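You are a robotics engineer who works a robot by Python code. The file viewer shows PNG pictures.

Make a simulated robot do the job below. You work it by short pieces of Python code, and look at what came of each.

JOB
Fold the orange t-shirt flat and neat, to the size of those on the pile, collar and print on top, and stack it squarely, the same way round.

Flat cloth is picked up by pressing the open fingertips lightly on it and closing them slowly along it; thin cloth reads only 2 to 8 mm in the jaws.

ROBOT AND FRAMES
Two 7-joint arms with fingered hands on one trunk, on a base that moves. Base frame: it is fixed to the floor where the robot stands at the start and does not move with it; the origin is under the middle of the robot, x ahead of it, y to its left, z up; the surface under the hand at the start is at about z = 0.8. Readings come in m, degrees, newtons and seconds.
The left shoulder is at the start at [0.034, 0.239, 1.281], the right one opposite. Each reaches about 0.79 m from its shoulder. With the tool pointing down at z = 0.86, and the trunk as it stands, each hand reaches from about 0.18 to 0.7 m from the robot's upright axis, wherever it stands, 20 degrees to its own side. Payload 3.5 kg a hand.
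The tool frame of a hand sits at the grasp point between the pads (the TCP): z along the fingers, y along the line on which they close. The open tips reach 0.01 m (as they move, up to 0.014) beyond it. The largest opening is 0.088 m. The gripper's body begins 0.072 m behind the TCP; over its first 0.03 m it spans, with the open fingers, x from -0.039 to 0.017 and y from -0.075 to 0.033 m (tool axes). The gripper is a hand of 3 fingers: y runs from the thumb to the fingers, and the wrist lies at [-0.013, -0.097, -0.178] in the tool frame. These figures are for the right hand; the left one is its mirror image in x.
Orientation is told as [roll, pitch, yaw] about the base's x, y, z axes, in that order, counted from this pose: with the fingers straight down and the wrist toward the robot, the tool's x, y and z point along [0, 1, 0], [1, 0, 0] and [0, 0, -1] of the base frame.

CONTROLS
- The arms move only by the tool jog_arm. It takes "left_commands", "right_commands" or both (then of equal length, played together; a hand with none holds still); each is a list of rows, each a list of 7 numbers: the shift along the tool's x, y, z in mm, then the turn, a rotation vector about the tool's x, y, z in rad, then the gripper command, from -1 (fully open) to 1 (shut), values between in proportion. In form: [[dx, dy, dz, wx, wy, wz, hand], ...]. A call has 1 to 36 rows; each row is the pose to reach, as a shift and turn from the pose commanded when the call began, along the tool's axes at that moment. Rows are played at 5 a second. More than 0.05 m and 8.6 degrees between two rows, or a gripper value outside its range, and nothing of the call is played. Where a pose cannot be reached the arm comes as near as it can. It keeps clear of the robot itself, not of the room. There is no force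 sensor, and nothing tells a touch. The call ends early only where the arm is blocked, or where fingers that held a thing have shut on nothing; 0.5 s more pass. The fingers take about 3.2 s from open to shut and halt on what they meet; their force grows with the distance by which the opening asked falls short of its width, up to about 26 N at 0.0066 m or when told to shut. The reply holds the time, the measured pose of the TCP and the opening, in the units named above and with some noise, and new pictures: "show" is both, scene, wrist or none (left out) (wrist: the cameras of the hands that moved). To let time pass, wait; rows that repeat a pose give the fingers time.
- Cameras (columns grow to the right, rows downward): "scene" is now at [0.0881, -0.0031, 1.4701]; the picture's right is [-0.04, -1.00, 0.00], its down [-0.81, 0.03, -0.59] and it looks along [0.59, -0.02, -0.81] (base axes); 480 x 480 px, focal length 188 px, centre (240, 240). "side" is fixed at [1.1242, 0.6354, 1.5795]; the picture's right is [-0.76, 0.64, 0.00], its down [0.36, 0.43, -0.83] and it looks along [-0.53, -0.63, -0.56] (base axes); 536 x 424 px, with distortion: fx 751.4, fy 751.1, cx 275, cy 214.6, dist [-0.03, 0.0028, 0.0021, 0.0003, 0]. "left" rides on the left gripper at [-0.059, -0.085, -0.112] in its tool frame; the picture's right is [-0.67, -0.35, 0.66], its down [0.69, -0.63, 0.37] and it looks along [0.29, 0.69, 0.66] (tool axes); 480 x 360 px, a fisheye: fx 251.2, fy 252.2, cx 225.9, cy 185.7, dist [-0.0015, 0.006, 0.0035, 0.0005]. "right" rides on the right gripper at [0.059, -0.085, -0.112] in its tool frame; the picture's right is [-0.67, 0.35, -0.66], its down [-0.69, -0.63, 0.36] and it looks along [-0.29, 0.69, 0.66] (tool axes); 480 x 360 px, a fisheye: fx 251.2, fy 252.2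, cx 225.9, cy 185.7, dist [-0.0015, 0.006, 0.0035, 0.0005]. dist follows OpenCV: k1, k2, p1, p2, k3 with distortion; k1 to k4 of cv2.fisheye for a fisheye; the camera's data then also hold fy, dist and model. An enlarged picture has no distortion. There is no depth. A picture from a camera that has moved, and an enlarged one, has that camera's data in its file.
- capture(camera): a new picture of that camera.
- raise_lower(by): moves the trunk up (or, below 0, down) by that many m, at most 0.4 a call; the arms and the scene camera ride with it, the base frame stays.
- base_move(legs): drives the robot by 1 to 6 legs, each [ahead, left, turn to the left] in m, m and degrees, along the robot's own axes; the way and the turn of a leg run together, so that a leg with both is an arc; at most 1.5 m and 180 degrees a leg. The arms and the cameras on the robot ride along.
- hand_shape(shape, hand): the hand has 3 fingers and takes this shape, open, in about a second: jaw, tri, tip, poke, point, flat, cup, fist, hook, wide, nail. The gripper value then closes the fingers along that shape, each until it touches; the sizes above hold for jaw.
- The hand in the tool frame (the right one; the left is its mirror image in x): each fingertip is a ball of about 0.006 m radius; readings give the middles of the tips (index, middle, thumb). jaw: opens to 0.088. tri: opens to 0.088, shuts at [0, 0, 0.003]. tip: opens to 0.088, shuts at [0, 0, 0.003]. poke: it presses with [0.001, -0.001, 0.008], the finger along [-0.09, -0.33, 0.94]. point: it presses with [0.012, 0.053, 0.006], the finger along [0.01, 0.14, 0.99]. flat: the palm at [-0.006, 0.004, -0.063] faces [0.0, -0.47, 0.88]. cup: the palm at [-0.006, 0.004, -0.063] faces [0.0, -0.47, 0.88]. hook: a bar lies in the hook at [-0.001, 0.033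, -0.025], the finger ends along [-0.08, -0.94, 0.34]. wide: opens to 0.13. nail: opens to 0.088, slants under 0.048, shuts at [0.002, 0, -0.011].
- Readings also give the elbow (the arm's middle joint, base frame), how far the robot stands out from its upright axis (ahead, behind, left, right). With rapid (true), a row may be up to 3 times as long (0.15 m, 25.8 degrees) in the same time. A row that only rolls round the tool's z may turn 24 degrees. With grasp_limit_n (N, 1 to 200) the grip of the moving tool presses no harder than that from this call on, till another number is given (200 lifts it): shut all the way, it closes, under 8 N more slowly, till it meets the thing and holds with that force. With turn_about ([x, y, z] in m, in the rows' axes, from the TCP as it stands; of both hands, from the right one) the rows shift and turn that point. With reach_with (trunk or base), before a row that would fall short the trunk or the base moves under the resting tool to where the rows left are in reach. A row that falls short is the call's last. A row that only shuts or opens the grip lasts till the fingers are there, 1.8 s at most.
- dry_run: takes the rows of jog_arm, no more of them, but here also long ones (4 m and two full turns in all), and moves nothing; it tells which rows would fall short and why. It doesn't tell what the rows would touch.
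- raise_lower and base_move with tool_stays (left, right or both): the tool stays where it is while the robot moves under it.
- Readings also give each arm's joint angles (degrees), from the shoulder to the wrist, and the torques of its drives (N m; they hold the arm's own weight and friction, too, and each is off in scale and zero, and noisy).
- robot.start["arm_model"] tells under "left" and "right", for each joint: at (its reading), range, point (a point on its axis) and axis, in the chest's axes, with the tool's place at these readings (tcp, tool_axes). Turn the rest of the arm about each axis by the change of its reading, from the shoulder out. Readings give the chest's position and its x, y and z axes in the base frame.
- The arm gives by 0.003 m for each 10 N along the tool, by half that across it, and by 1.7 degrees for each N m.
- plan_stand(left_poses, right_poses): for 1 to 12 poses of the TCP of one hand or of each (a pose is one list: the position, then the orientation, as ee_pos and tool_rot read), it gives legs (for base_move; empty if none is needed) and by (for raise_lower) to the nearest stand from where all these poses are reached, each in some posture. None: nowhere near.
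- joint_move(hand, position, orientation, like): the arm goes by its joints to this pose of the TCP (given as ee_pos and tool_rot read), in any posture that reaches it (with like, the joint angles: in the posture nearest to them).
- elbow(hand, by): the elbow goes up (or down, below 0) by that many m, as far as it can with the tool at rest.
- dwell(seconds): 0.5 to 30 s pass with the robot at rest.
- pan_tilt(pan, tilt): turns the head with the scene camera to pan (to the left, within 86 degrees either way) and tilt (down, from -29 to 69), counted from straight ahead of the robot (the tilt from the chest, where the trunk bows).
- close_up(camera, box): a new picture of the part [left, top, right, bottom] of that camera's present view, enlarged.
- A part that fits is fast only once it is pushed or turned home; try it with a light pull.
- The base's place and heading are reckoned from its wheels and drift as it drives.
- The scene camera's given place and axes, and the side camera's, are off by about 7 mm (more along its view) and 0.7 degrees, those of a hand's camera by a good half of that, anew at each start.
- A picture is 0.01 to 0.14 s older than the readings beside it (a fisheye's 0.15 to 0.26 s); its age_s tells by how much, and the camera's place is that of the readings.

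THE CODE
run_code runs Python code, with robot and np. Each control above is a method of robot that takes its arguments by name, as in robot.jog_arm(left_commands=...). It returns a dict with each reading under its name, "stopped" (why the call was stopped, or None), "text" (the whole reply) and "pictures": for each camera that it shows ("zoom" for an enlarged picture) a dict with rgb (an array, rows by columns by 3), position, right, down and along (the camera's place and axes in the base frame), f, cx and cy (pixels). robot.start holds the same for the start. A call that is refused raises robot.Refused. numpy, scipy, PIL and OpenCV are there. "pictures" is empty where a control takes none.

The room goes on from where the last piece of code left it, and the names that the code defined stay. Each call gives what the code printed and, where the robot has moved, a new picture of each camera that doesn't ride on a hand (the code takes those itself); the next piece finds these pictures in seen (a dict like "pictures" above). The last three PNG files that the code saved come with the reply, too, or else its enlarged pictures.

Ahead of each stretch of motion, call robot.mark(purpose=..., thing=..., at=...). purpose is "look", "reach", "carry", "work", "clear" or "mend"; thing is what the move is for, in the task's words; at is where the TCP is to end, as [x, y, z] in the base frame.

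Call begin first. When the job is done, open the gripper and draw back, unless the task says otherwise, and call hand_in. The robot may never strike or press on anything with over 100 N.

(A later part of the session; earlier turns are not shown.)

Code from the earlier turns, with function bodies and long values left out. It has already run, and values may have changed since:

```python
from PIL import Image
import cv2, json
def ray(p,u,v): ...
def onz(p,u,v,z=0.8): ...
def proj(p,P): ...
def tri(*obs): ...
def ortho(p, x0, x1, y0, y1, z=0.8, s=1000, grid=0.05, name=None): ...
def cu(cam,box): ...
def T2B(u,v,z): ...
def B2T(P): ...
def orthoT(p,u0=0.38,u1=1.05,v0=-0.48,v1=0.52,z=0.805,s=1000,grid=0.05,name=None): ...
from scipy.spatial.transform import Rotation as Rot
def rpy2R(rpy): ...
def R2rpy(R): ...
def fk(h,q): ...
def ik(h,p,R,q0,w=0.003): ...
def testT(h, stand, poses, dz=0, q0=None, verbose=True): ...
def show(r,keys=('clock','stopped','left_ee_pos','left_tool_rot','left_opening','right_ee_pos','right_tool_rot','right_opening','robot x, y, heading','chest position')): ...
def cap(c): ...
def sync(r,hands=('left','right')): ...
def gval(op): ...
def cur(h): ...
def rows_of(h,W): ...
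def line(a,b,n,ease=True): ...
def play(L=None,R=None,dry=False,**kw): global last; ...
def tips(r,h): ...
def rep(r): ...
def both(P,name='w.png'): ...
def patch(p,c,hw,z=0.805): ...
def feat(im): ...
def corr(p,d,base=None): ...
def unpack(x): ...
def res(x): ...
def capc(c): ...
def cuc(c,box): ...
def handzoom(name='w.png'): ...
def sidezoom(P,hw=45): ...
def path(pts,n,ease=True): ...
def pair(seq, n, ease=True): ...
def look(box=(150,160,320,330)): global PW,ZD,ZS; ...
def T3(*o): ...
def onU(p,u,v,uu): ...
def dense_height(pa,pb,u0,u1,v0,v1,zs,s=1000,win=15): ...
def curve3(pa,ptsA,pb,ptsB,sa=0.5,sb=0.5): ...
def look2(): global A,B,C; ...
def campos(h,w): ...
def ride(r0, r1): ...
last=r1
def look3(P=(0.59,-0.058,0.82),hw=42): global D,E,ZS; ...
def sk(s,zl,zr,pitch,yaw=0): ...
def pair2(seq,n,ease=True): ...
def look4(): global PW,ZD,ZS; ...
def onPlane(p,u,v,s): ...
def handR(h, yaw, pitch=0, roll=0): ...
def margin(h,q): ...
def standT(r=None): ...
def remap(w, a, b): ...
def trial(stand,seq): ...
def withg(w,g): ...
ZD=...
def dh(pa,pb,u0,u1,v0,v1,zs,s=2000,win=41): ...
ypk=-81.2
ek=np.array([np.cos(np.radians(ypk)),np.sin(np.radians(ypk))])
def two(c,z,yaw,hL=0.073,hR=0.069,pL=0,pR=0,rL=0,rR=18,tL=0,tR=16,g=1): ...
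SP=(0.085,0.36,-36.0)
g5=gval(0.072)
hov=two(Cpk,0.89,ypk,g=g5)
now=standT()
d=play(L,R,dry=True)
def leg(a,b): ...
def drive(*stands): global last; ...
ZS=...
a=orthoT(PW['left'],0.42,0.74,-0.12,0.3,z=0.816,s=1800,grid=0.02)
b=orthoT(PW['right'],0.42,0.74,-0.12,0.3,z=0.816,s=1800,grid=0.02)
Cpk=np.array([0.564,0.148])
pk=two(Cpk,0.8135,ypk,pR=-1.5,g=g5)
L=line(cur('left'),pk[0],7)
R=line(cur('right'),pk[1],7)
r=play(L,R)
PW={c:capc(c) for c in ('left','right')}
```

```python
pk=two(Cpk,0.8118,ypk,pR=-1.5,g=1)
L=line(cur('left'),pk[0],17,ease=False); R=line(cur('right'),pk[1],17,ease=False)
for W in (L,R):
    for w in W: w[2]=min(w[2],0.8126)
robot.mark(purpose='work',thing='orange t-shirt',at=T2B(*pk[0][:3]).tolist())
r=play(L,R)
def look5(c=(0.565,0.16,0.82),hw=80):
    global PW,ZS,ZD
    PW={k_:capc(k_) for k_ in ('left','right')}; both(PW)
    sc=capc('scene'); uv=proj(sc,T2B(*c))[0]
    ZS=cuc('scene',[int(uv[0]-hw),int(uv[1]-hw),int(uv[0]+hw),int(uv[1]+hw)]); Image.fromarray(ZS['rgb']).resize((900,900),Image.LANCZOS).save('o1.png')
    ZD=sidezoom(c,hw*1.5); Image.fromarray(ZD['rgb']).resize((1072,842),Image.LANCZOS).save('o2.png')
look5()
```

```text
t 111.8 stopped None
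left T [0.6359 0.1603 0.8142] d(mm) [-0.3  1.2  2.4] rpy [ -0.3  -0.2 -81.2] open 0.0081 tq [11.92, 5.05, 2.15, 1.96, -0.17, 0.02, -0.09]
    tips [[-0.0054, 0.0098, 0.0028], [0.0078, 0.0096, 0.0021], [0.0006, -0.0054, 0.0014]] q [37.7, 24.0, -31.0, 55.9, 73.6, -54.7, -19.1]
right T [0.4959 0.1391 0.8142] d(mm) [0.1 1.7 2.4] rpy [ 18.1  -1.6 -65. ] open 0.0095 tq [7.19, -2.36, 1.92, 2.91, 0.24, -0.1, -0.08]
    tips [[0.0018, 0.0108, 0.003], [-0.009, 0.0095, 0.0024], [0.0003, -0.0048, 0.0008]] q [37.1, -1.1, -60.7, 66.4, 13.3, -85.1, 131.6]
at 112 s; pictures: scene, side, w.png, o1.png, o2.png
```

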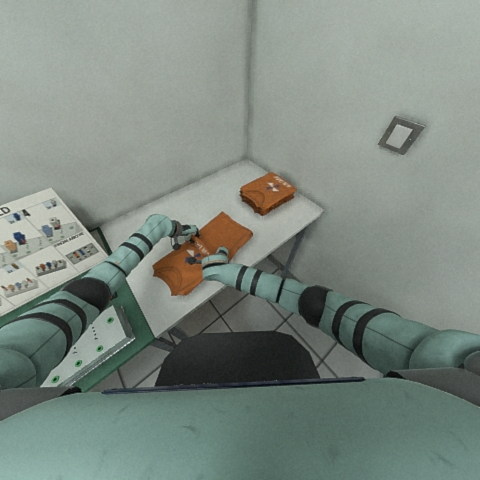

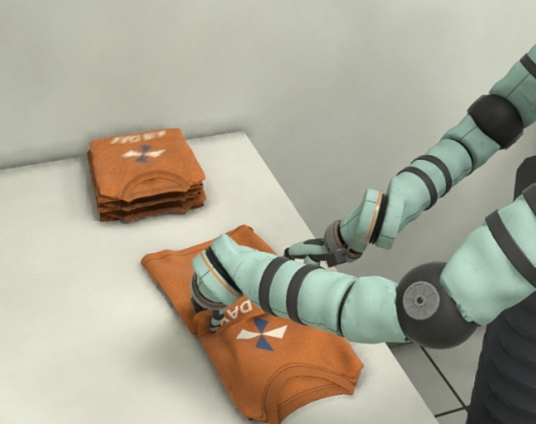

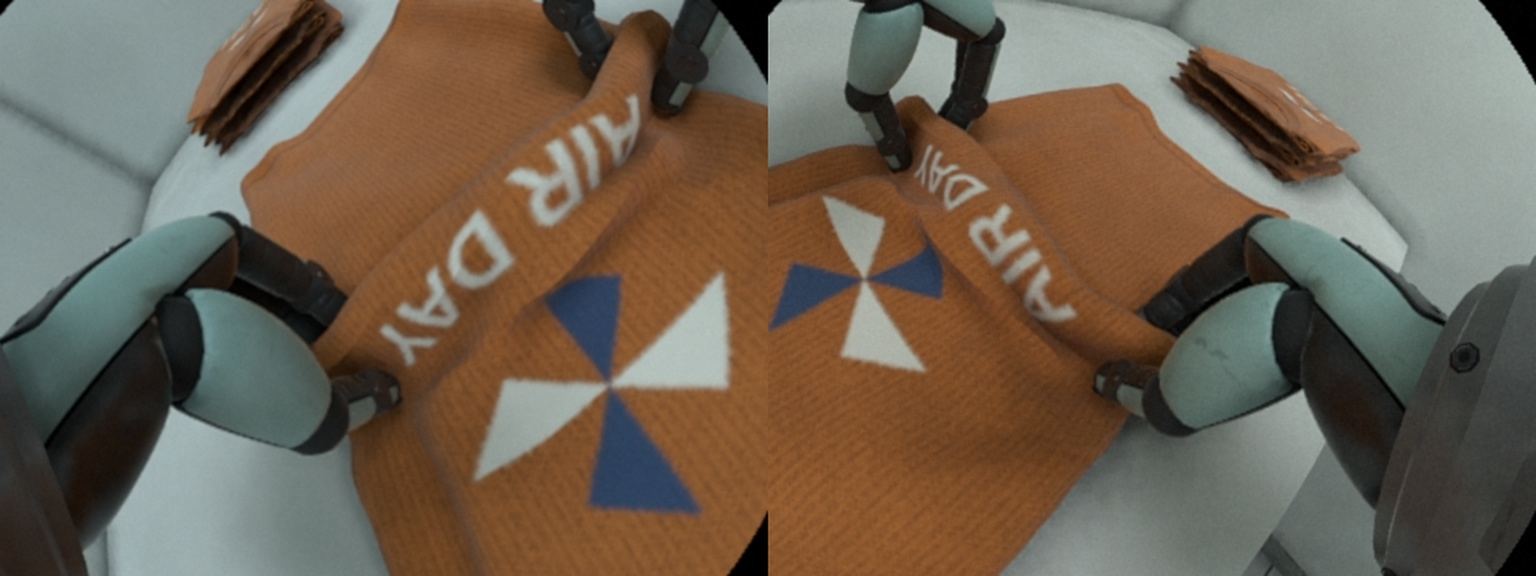

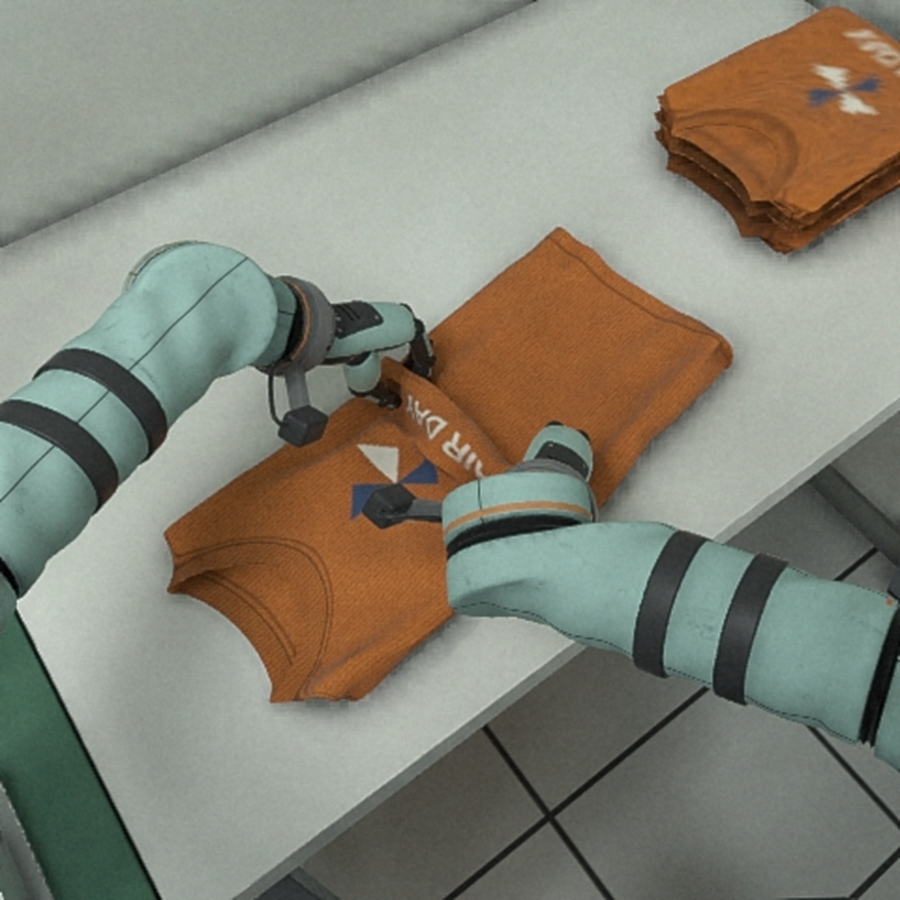

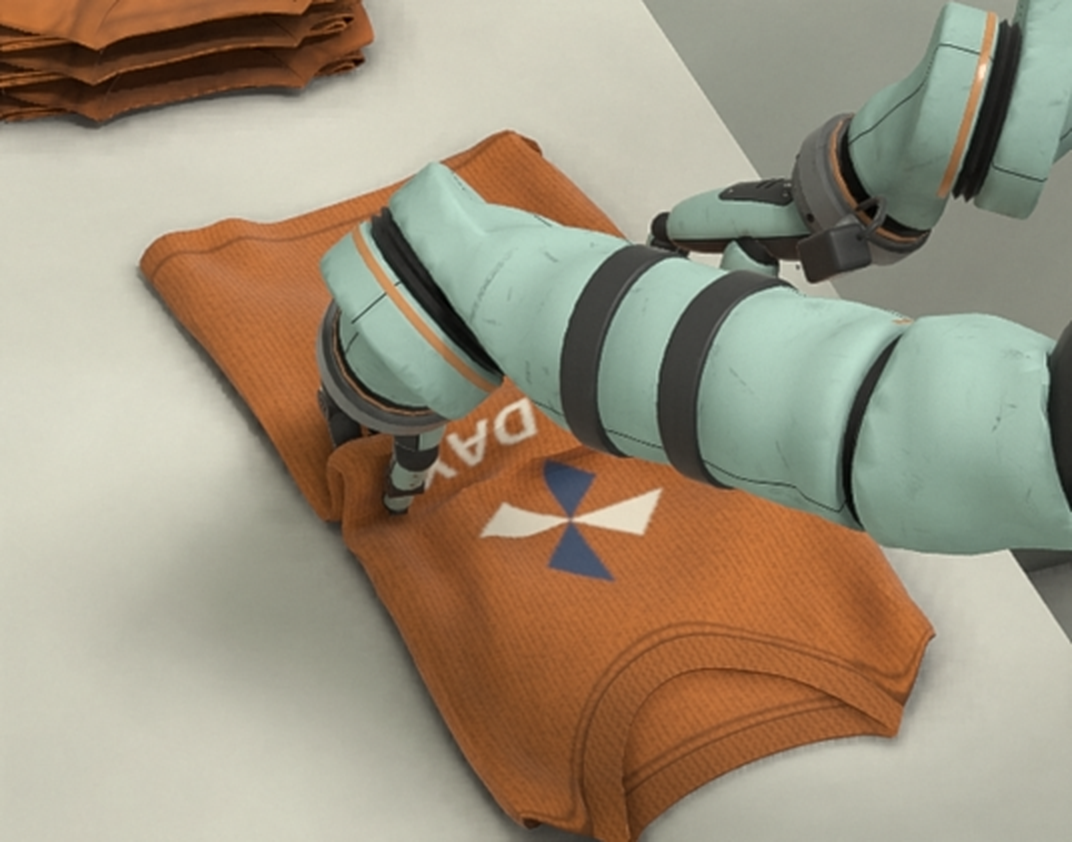

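```python
def pair3(P,n,ease=True): return path([cur('left')]+[p[0] for p in P],n,ease),path([cur('right')]+[p[1] for p in P],n,ease)
L,R=pair3([two(Cpk-0.006*ek,0.838,ypk,pR=-1),two(Cpk-0.035*ek,0.878,ypk,hL=0.074,hR=0.070)],6)
robot.mark(purpose='work',thing='orange t-shirt',at=T2B(*two(Cpk-0.15*ek,1.03,ypk)[0][:3]).tolist())
r=play(L,R); look5((0.56,0.19,0.84))
```

```text
t 113.7 stopped None
left T [0.6321 0.1956 0.878 ] d(mm) [0.3 1.7 0. ] rpy [ -0.3  -0.1 -81.2] open 0.0078 tq [13.07, 6.53, 3.96, 4.01, 0.0, 0.36, -0.01]
    tips [[-0.0058, 0.0099, 0.0027], [0.0078, 0.0096, 0.0021], [0.0006, -0.0054, 0.0014]] q [32.8, 34.3, -29.4, 77.6, 75.4, -65.7, -4.2]
right T [0.4902 0.1729 0.8783] d(mm) [0.7 1.  0.3] rpy [ 18.   -0.3 -65. ] open 0.0087 tq [8.72, -3.28, 2.76, 4.01, -0.32, -0.05, -0.06]
    tips [[0.003, 0.011, 0.0032], [-0.0075, 0.0101, 0.0024], [0.0011, -0.0056, 0.0006]] q [37.8, -1.6, -59.4, 80.1, 22.8, -103.2, 135.4]
at 114 s; pictures: scene, side, w.png, o1.png, o2.png
```

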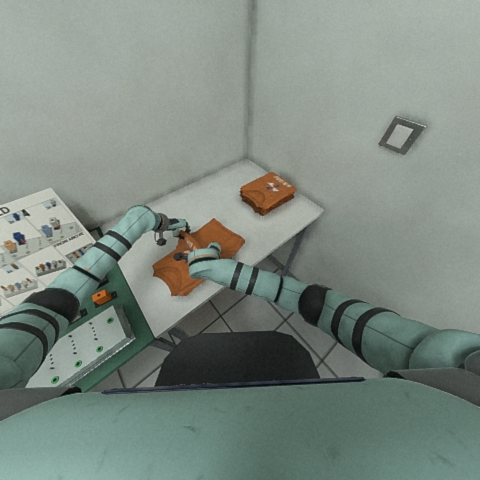

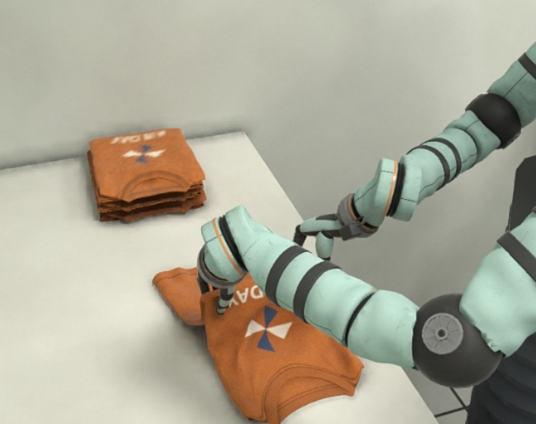

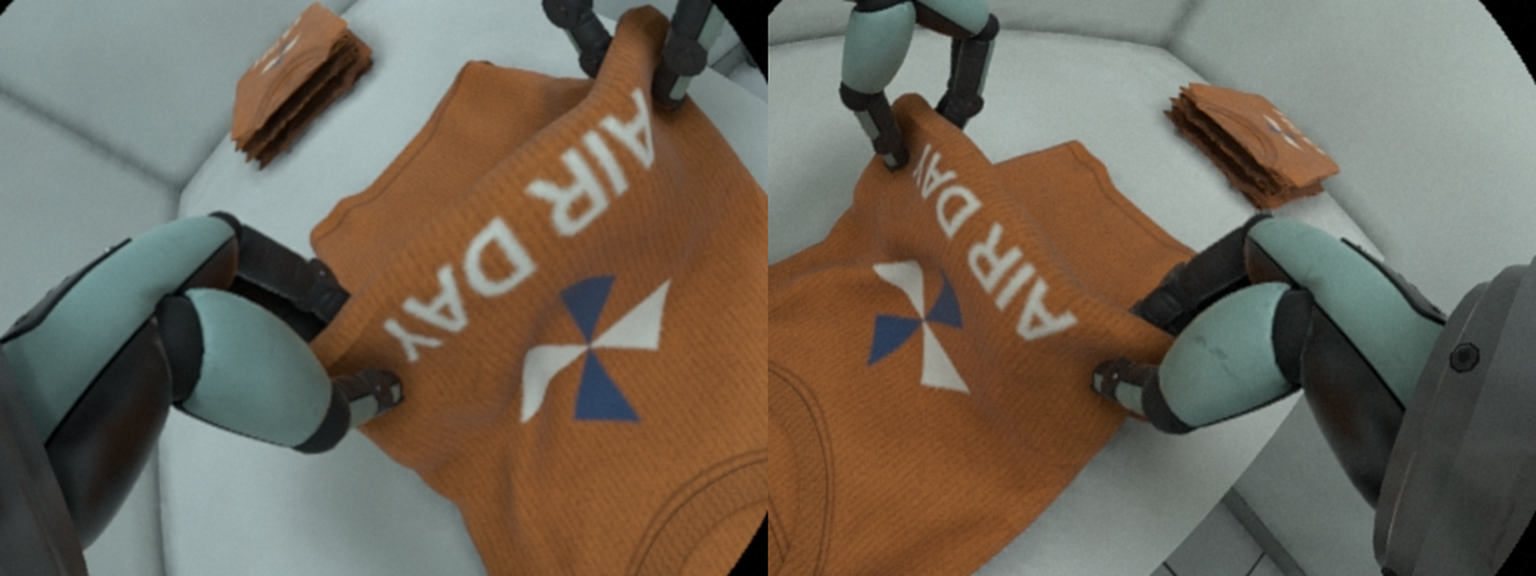

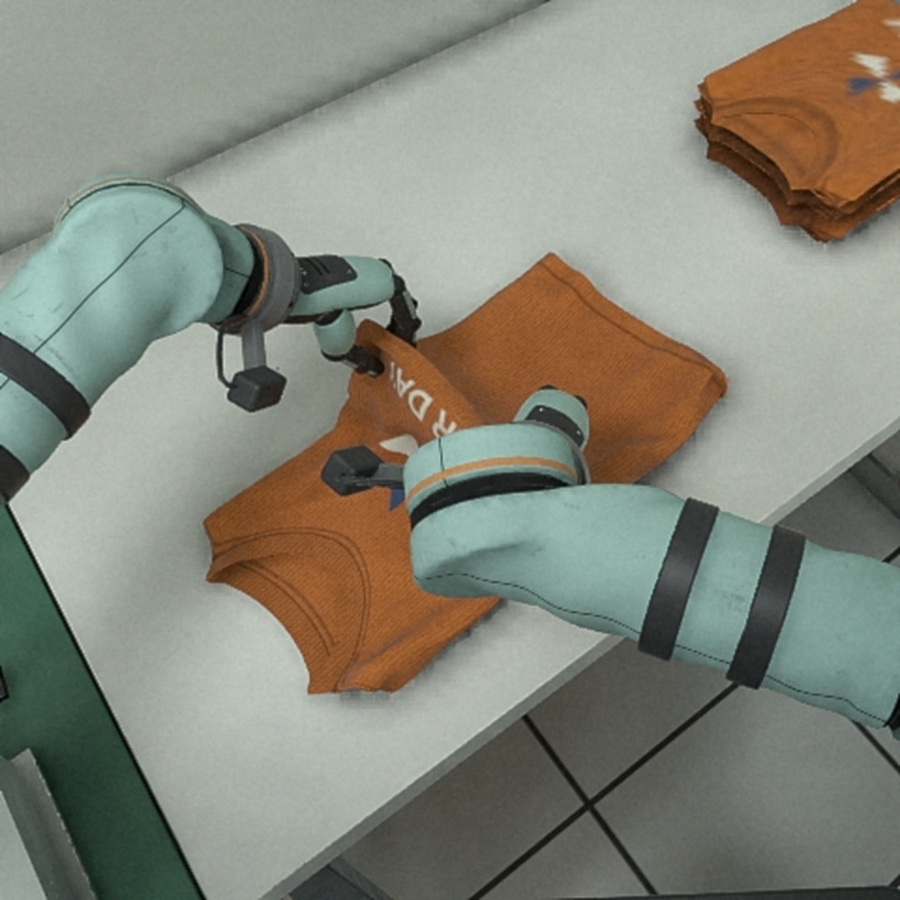

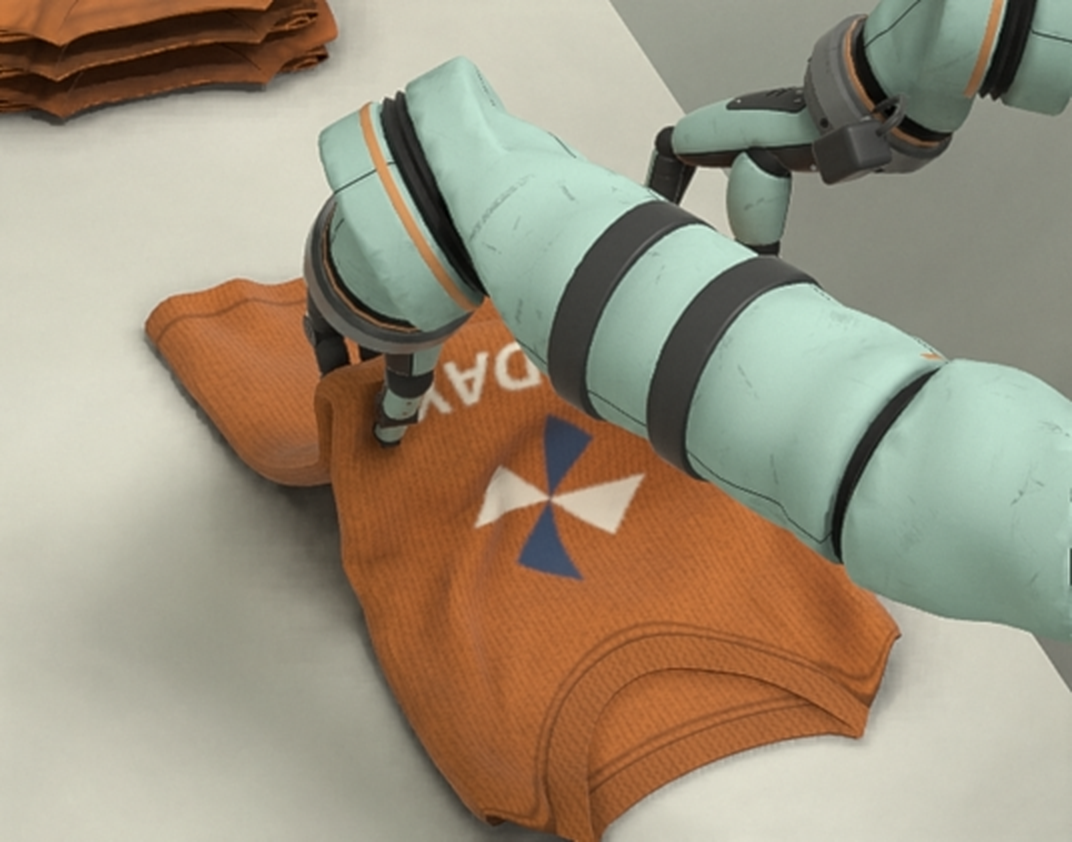

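```python
kw=dict(hL=0.074,hR=0.070)
L,R=pair3([two(Cpk-0.09*ek,0.945,ypk,tR=19,**kw),two(Cpk-0.135*ek,1.005,ypk,tR=22,rR=20,**kw),two(Cpk-0.145*ek,1.038,ypk,tR=23,rR=20,**kw)],12)
d=play(L,R,dry=True)
if 'every row is in reach' in d['text']:
    r=play(L,R); look5((0.545,0.29,0.92),90)
```

```text
every row is in reach
left fingertips at the last pose, as now bent (base frame): [[0.675, 0.055, 1.035], [0.689, 0.052, 1.036], [0.684, 0.068, 1.037]]
right fingertips at the last pose, as now bent (base frame): [[0.549, 0.084, 1.037], [0.538, 0.083, 1.034], [0.543, 0.099, 1.038]]
t 117.1 stopped None
left T [0.6147 0.304  1.0383] d(mm) [-0.3  1.4  0.3] rpy [ -0.1  -0.1 -81.2] open 0.0078 tq [10.48, 7.96, 5.53, 2.21, -0.06, 0.35, 0.0]
    tips [[-0.0058, 0.0099, 0.0027], [0.0078, 0.0096, 0.0021], [0.0006, -0.0054, 0.0014]] q [26.4, 61.5, -18.3, 110.4, 97.1, -80.6, 14.6]
right T [0.4737 0.282  1.0383] d(mm) [1.1 1.4 0.3] rpy [ 19.9   0.1 -58.1] open 0.0087 tq [9.52, -1.59, 4.87, 2.0, -0.36, -0.22, -0.04]
    tips [[0.0019, 0.0107, 0.003], [-0.0075, 0.0101, 0.0024], [0.0011, -0.0056, 0.0006]] q [66.0, -3.4, -68.5, 97.7, 71.7, -139.4, 173.0]
at 118 s; pictures: scene, side, w.png, o1.png, o2.png
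```

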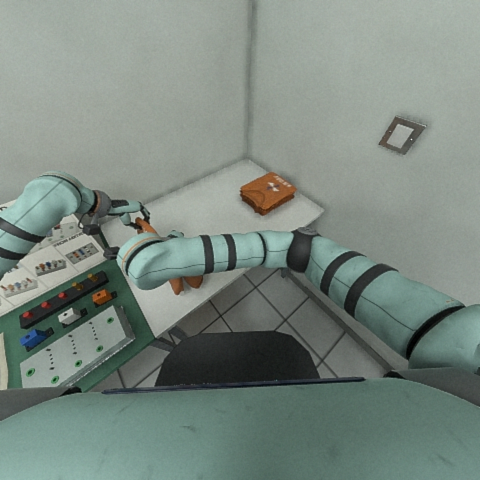

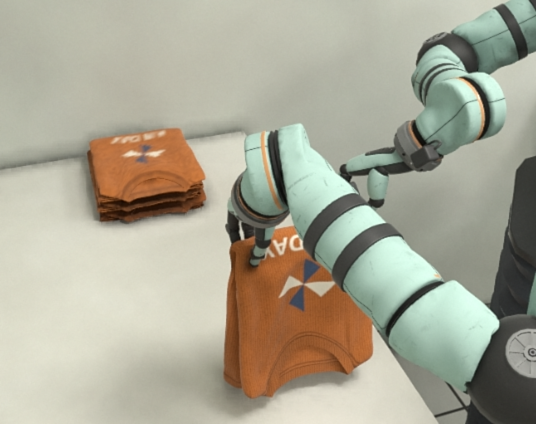

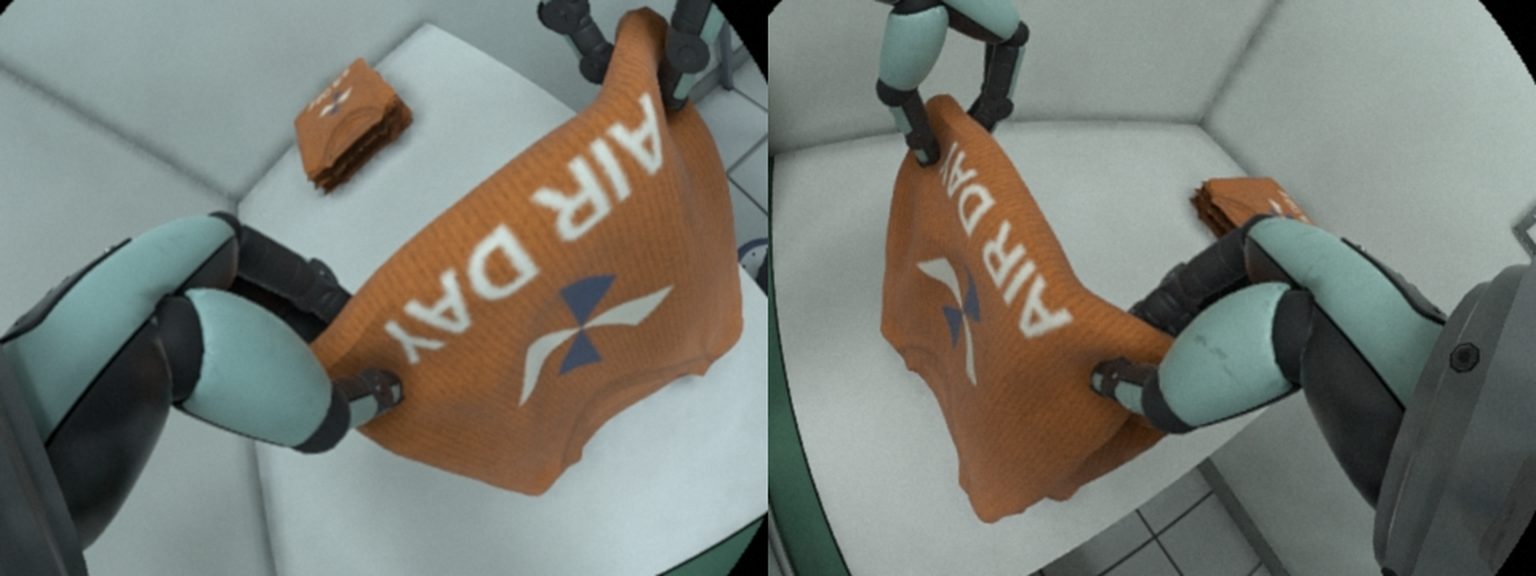

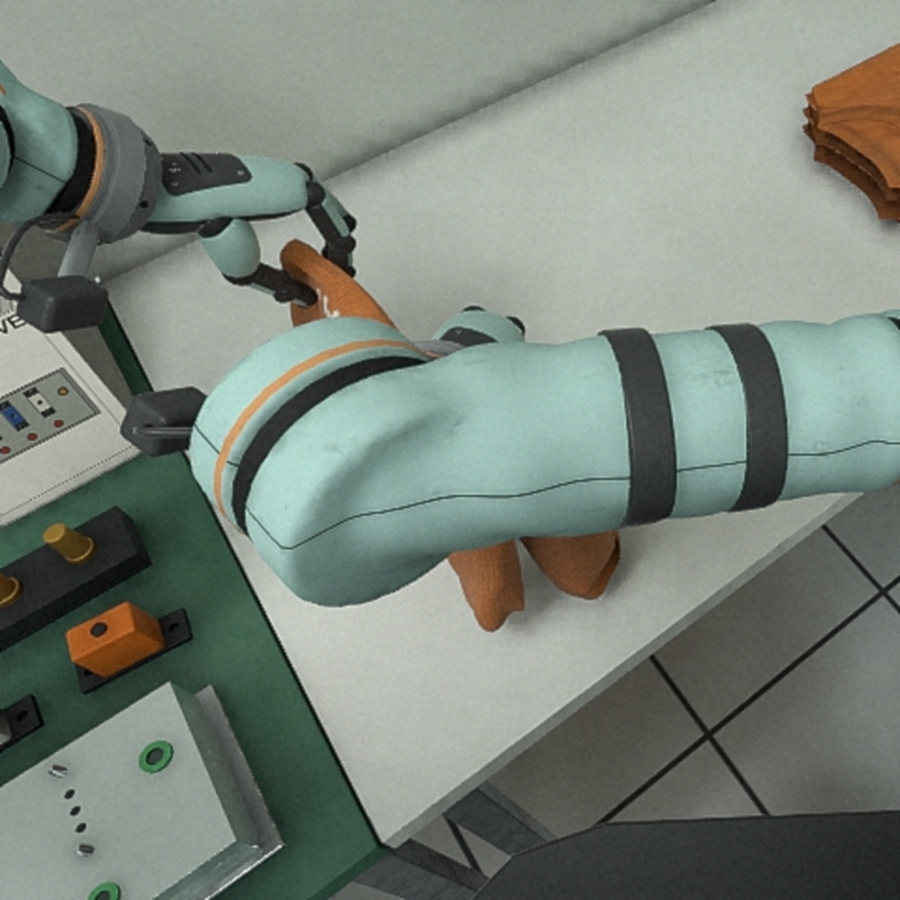

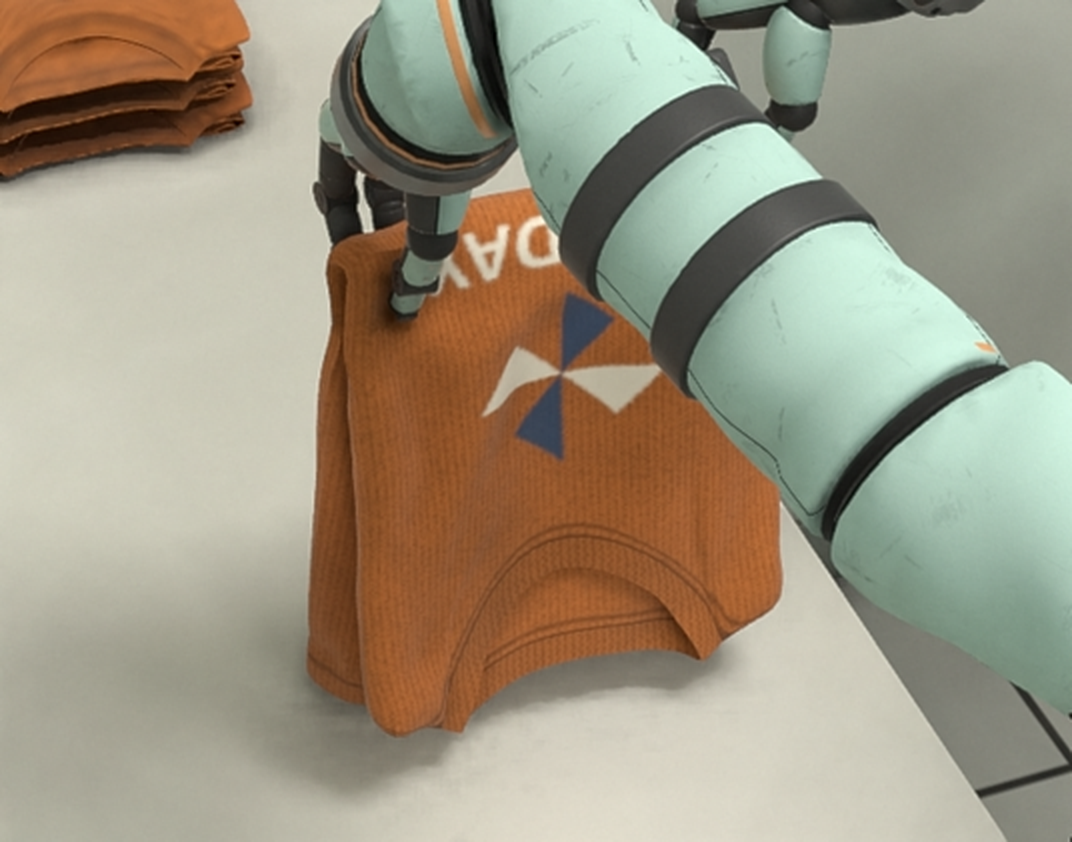

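```python
k9=480/900
print('collar far',T3((ZD,460/2,731/2),(PW['left'],581/1.6,455/1.6),(PW['right'],(906-768)/1.6,356/1.6)))
print('collar near',T3((ZD,703/2,658/2),(PW['left'],703/1.6,376/1.6),(PW['right'],(959-768)/1.6,487/1.6)))
print('shoulder far',T3((ZD,398/2,735/2),(PW['left'],540/1.6,495/1.6)))
print('shoulder near',T3((ZS,492*k9,630*k9),(PW['right'],(988-768)/1.6,522/1.6)))
print('hem near',T3((ZS,597*k9,598*k9),(PW['right'],(1063-768)/1.6,499/1.6)))
print('hem far',[B2T(onz(ZD,310/2,675/2,z)) for z in (0.83,0.84,0.85)])
Pp=cuc('scene',[225,155,315,225]); Image.fromarray(Pp['rgb']).resize((900,900),Image.LANCZOS).save('o1.png')
E=cuc('right',[110,200,270,340]); Image.fromarray(E['rgb']).resize((900,900),Image.LANCZOS).save('o2.png')
orthoT(Pp,0.5,0.8,-0.45,-0.1,z=0.86,s=2400,grid=0.02,name='o3.png')
now=standT(); c_now=(cur('left')[:2]*0.070+cur('right')[:2]*0.074)/0.144; print(now,c_now)
```

```text
collar far (array([0.6011, 0.3387, 0.832 ]), array([0.0076, 0.0048, 0.0108]))
collar near (array([0.4876, 0.3385, 0.8285]), array([0.0019, 0.0016, 0.0025]))
shoulder far (array([0.6304, 0.354 , 0.8489]), array([0.0028, 0.0028]))
shoulder near (array([0.4524, 0.3311, 0.8554]), array([0.0006, 0.0006]))
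hem near (array([0.441 , 0.2625, 0.8239]), array([0.0003, 0.0003]))
hem far [array([0.6485, 0.2957, 0.83  ]), array([0.6508, 0.305 , 0.84  ]), array([0.6531, 0.3143, 0.85  ])]
(np.float64(0.08527579696576149), np.float64(0.356862786588703), np.float64(-37.7)) [0.5418 0.2913]
at 118 s; pictures: o1.png, o2.png, o3.png
```

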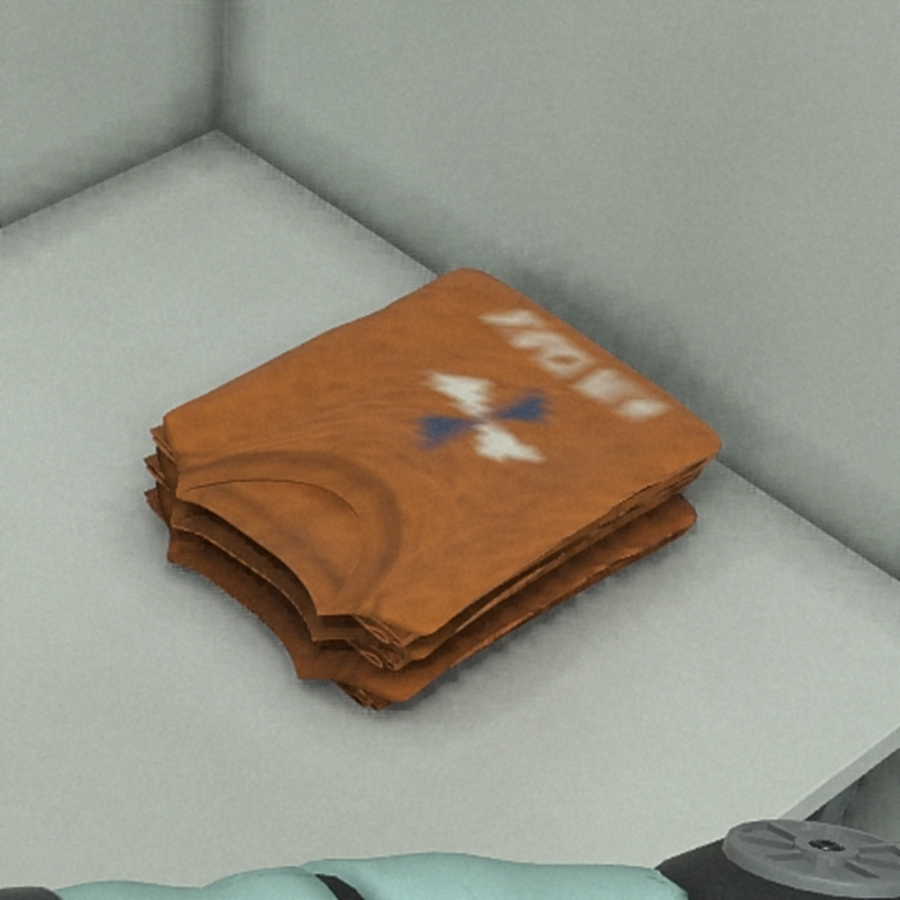

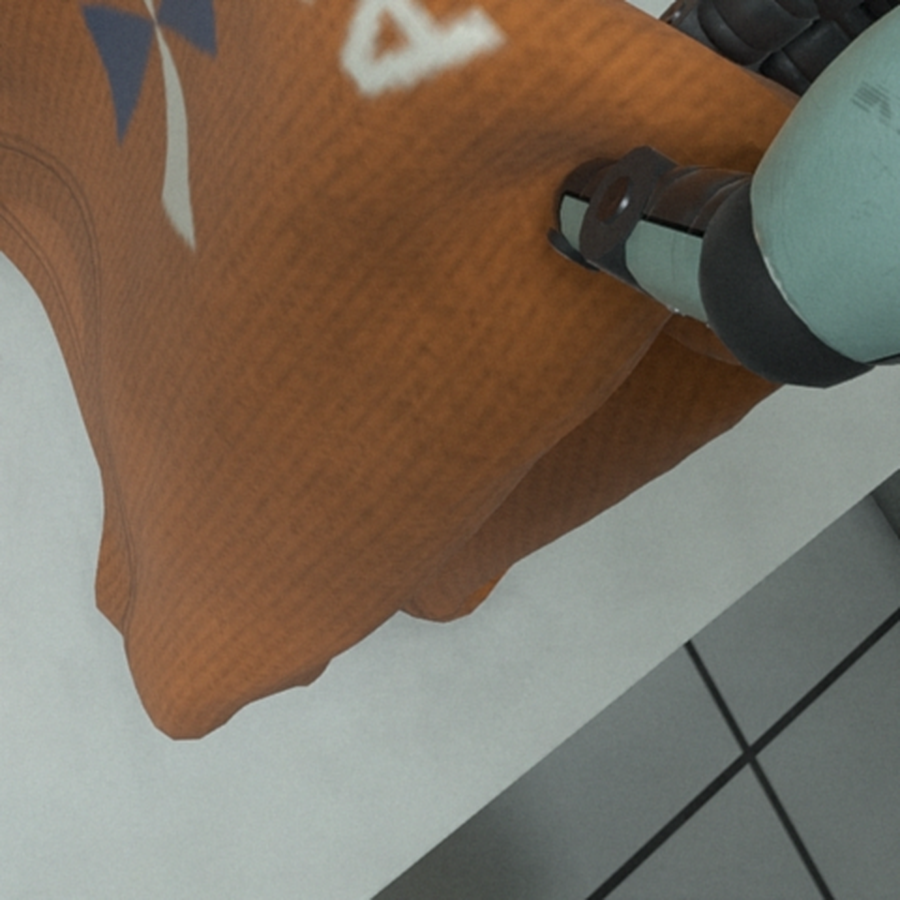

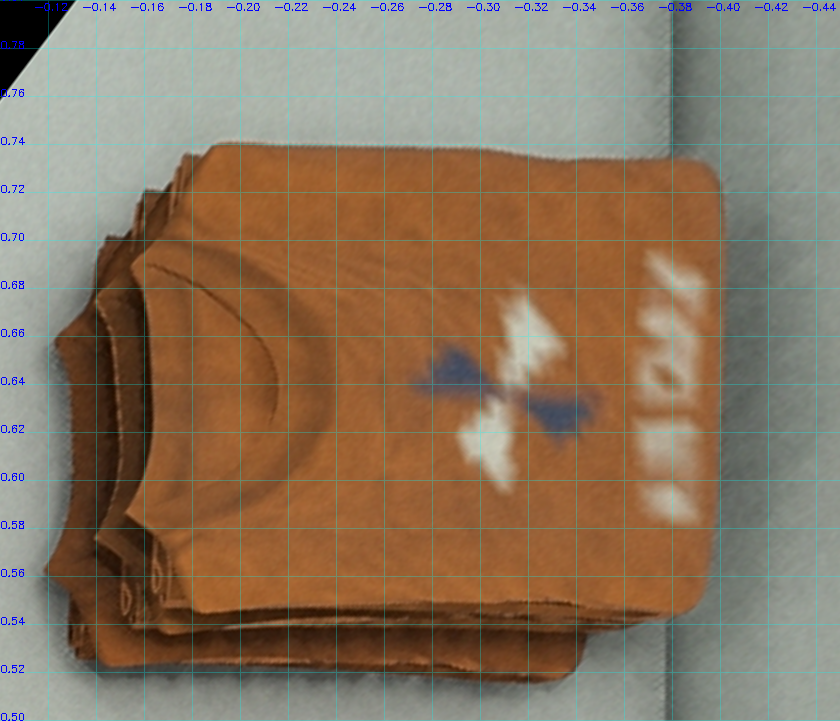

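```python
yp=-91.3; ep=np.array([np.cos(np.radians(yp)),np.sin(np.radians(yp))]); Ctip=np.array([0.645,-0.152])
def lay(d,h,p=0,tR=23,g=1,du=0): return two(Ctip+d*ep+[du,0],0.86+h,yp,pL=p,pR=p,tR=tR,rR=20,g=g,**kw)
stroke=[lay(0.035,0.175,tR=26),lay(0.07,0.125,tR=25),lay(0.125,0.07,2,tR=22),lay(0.17,0.032,5,tR=19),lay(0.202,0.018,8,tR=17)]
for SQ in [(0.172,-0.035,-50.0),(0.172,-0.02,-51.0)]:
    Ls=[remap(p[0],SQ,now) for p in stroke]; Rs=[remap(p[1],SQ,now) for p in stroke]
    print(SQ,robot.dry_run(left_commands=rows_of('left',Ls),right_commands=rows_of('right',Rs))['text'].split('\n')[0],Ls[0][:3],Rs[0][:3])
    a=testT('left',SQ,[stroke[-1][0][:6]],q0=np.array([40,25,-28,55,75,-65,-15.]))
    for q2 in (-5,10,25): b=testT('right',SQ,[stroke[-1][1][:6]],q0=np.array([45,q2,-60,65,20,-85,125.]))
print(last['right_elbow'],B2T(np.array(last['right_elbow'])))
testT('right',now,[cur('right')[:6]],q0=np.array(last['right_joint angles']));
```

```text
(0.172, -0.035, -50.0) every row is in reach [np.float64(0.6516616352811199), np.float64(0.32307474132503716), np.float64(1.0350000000000001)] [np.float64(0.510307320864656), np.float64(0.29559824599081463), np.float64(1.0350000000000001)]
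left [  0.714  -0.356   0.878   0.      8.    -91.3  ] q [ 48.  25. -28.  49.  76. -71. -11.] err 0.000 0.0 elbow [ 0.59 -0.04  1.11] wr [ 0.73 -0.28  1.07]
right [  0.57   -0.352   0.878  20.      8.    -74.3  ] q [ 47.  -2. -52.  64.  30. -85. 121.] err 0.000 0.0 elbow [ 0.2  -0.33  1.07] wr [ 0.48 -0.3   1.05]
right [  0.57   -0.352   0.878  20.      8.    -74.3  ] q [ 52.   1. -60.  64.  37. -84. 127.] err 0.000 0.0 elbow [ 0.2  -0.35  1.09] wr [ 0.48 -0.3   1.05]
right [  0.57   -0.352   0.878  20.      8.    -74.3  ] q [ 54.   2. -64.  64.  40. -83. 130.] err 0.000 0.0 elbow [ 0.2  -0.36  1.1 ] wr [ 0.48 -0.3   1.05]
(0.172, -0.02, -51.0) every row is in reach [np.float64(0.6556158007310773), np.float64(0.31836700016693176), np.float64(1.0349999999999997)] [np.float64(0.5147625462254091), np.float64(0.2884277166891744), np.float64(1.0349999999999997)]
left [  0.714  -0.356   0.878   0.      8.    -91.3  ] q [ 50.  24. -28.  45.  76. -69. -13.] err 0.000 0.0 elbow [ 0.59 -0.04  1.12] wr [ 0.73 -0.28  1.07]
right [  0.57   -0.352   0.878  20.      8.    -74.3  ] q [ 49.  -2. -52.  61.  31. -82. 119.] err 0.000 0.0 elbow [ 0.2  -0.32  1.08] wr [ 0.48 -0.3   1.05]
right [  0.57   -0.352   0.878  20.      8.    -74.3  ] q [ 53.   1. -60.  61.  38. -81. 124.] err 0.000 0.0 elbow [ 0.2  -0.34  1.09] wr [ 0.48 -0.3   1.05]
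right [  0.57   -0.352   0.878  20.      8.    -74.3  ] q [ 56.   2. -64.  61.  41. -80. 126.] err 0.000 0.0 elbow [ 0.2  -0.35  1.1 ] wr [ 0.48 -0.3   1.05]
[0.24, -0.01, 1.143] [0.2276 0.0767 1.143 ]
right [  0.473   0.281   1.038  20.      0.    -58.2  ] q [  63.   -6.  -67.   96.   68. -140.  170.] err 0.000 0.0 elbow [0.22 0.08 1.13] wr [0.36 0.32 1.2 ]
at 118 s; pictures: scene, side
```

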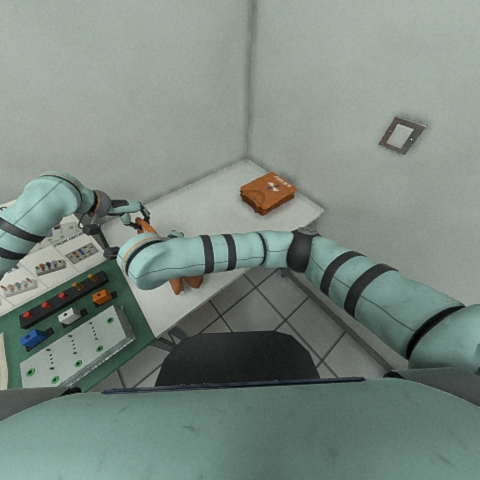

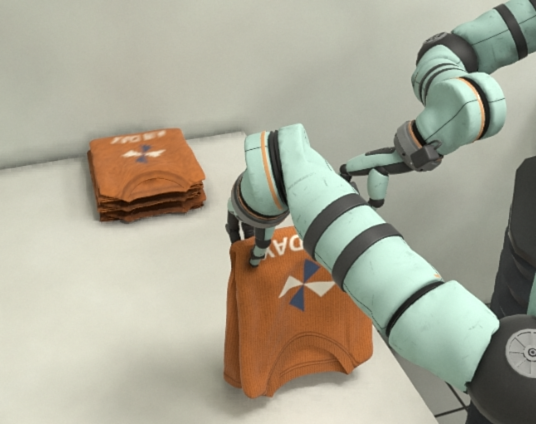

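```python
SQ=(0.172,-0.025,-50.5)
hi=stroke[0]
L=line(cur('left'),remap(hi[0],SQ,now),4); R=line(cur('right'),remap(hi[1],SQ,now),4)
robot.mark(purpose='carry',thing='orange t-shirt',at=T2B(*stroke[-1][0][:3]).tolist())
r=play(L,R)
if not r['stopped']:
    r=drive((0.170,0.08,-50.2))
    print(B2T(np.array(r['right_elbow'])))
    look5((0.645,-0.17,0.9),85)
```

```text
t 119.4 stopped None
left T [0.654  0.3198 1.0353] d(mm) [-0.1  1.6  0.3] rpy [  0.1   0.  -78.3] open 0.0078 tq [10.44, 9.82, 5.38, 2.31, 0.0, 0.34, 0.09]
    tips [[-0.0058, 0.0099, 0.0027], [0.0078, 0.0096, 0.0021], [0.0006, -0.0054, 0.0014]] q [26.6, 61.8, -16.7, 103.4, 98.5, -79.9, 9.6]
right T [0.5139 0.291  1.035 ] d(mm) [0.8 1.4 0. ] rpy [ 20.1  -0.3 -52.3] open 0.0084 tq [11.13, -0.39, 5.54, 1.37, -0.4, -0.14, -0.03]
    tips [[0.0019, 0.0107, 0.003], [-0.0091, 0.0098, 0.0032], [0.0011, -0.0056, 0.0006]] q [75.5, -2.9, -72.8, 88.5, 66.6, -117.5, 159.7]
t 127.1 stopped stopped in leg 1: the robot was blocked (the scanner: something stands in the base's way); the commanded pose is now the measured one
clock: 127.1
left_ee_pos: [0.6616, -0.2804, 1.0355]
left_tool_rot: [-0.1, -0.2, -110.0]
left_opening: 0.0078
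left_shape: jaw
left_fingertips: [[-0.0058, 0.0099, 0.0027], [0.0078, 0.0096, 0.0021], [-0.0012, -0.0055, 0.0013]]
left_joint angles: [26.6, 61.7, -16.6, 103.2, 98.7, -79.9, 9.5]
left_joint torques: [11.27, 9.05, 5.62, 1.83, 0.06, 0.41, 0.0]
left_elbow: [0.714, 0.089, 1.158]
right_ee_pos: [0.5276, -0.2308, 1.0359]
right_tool_rot: [19.9, 0.0, -84.0]
right_opening: 0.0084
right_shape: jaw
right_fingertips: [[0.0019, 0.0107, 0.003], [-0.0091, 0.0098, 0.0032], [0.0011, -0.0056, 0.0006]]
right_joint angles: [75.6, -3.1, -72.6, 88.2, 67.0, -117.6, 159.4]
right_joint torques: [10.39, 0.61, 5.35, 1.42, -0.35, -0.17, -0.02]
right_elbow: [0.189, -0.275, 1.186]
trunk travel left (down, up): [-0.35, 0.104]
robot x, y, heading: [0.2043, 0.0555, -69.3]
stands out: [0.52, 0.25, 0.57, 0.31]
chest position: [0.1982, 0.0724, 1.2756]
chest axes: [[0.3534, -0.9349, -0.0318], [0.9354, 0.3537, -0.0016], [0.0127, -0.0291, 0.9995]]
head pan, tilt: [-2.2, 52.1]
stopped in leg 1: the robot was blocked (the scanner: something stands in the base's way); the commanded pose is now the measured one
left T [ 0.7181 -0.0247  1.0355] d(mm) [-4.8 -7.1  0.5] rpy [ -0.1  -0.2 -89. ] open 0.0078 tq [11.27, 9.05, 5.62, 1.83, 0.06, 0.41, 0.0]
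    tips [[-0.0058, 0.0099, 0.0027], [0.0078, 0.0096, 0.0021], [-0.0012, -0.0055, 0.0013]] q [26.6, 61.7, -16.6, 103.2, 98.7, -79.9, 9.5]
right T [ 0.5753 -0.0264  1.0359] d(mm) [-3.7 -6.6  0.9] rpy [ 19.9   0.  -63. ] open 0.0084 tq [10.39, 0.61, 5.35, 1.42, -0.35, -0.17, -0.02]
    tips [[0.0019, 0.0107, 0.003], [-0.0091, 0.0098, 0.0032], [0.0011, -0.0056, 0.0006]] q [75.6, -3.1, -72.6, 88.2, 67.0, -117.6, 159.4]
stand [  0.1708   0.125  -48.3   ]
[ 0.275 -0.189  1.186]
at 128 s; pictures: scene, side, w.png, o1.png, o2.png
```

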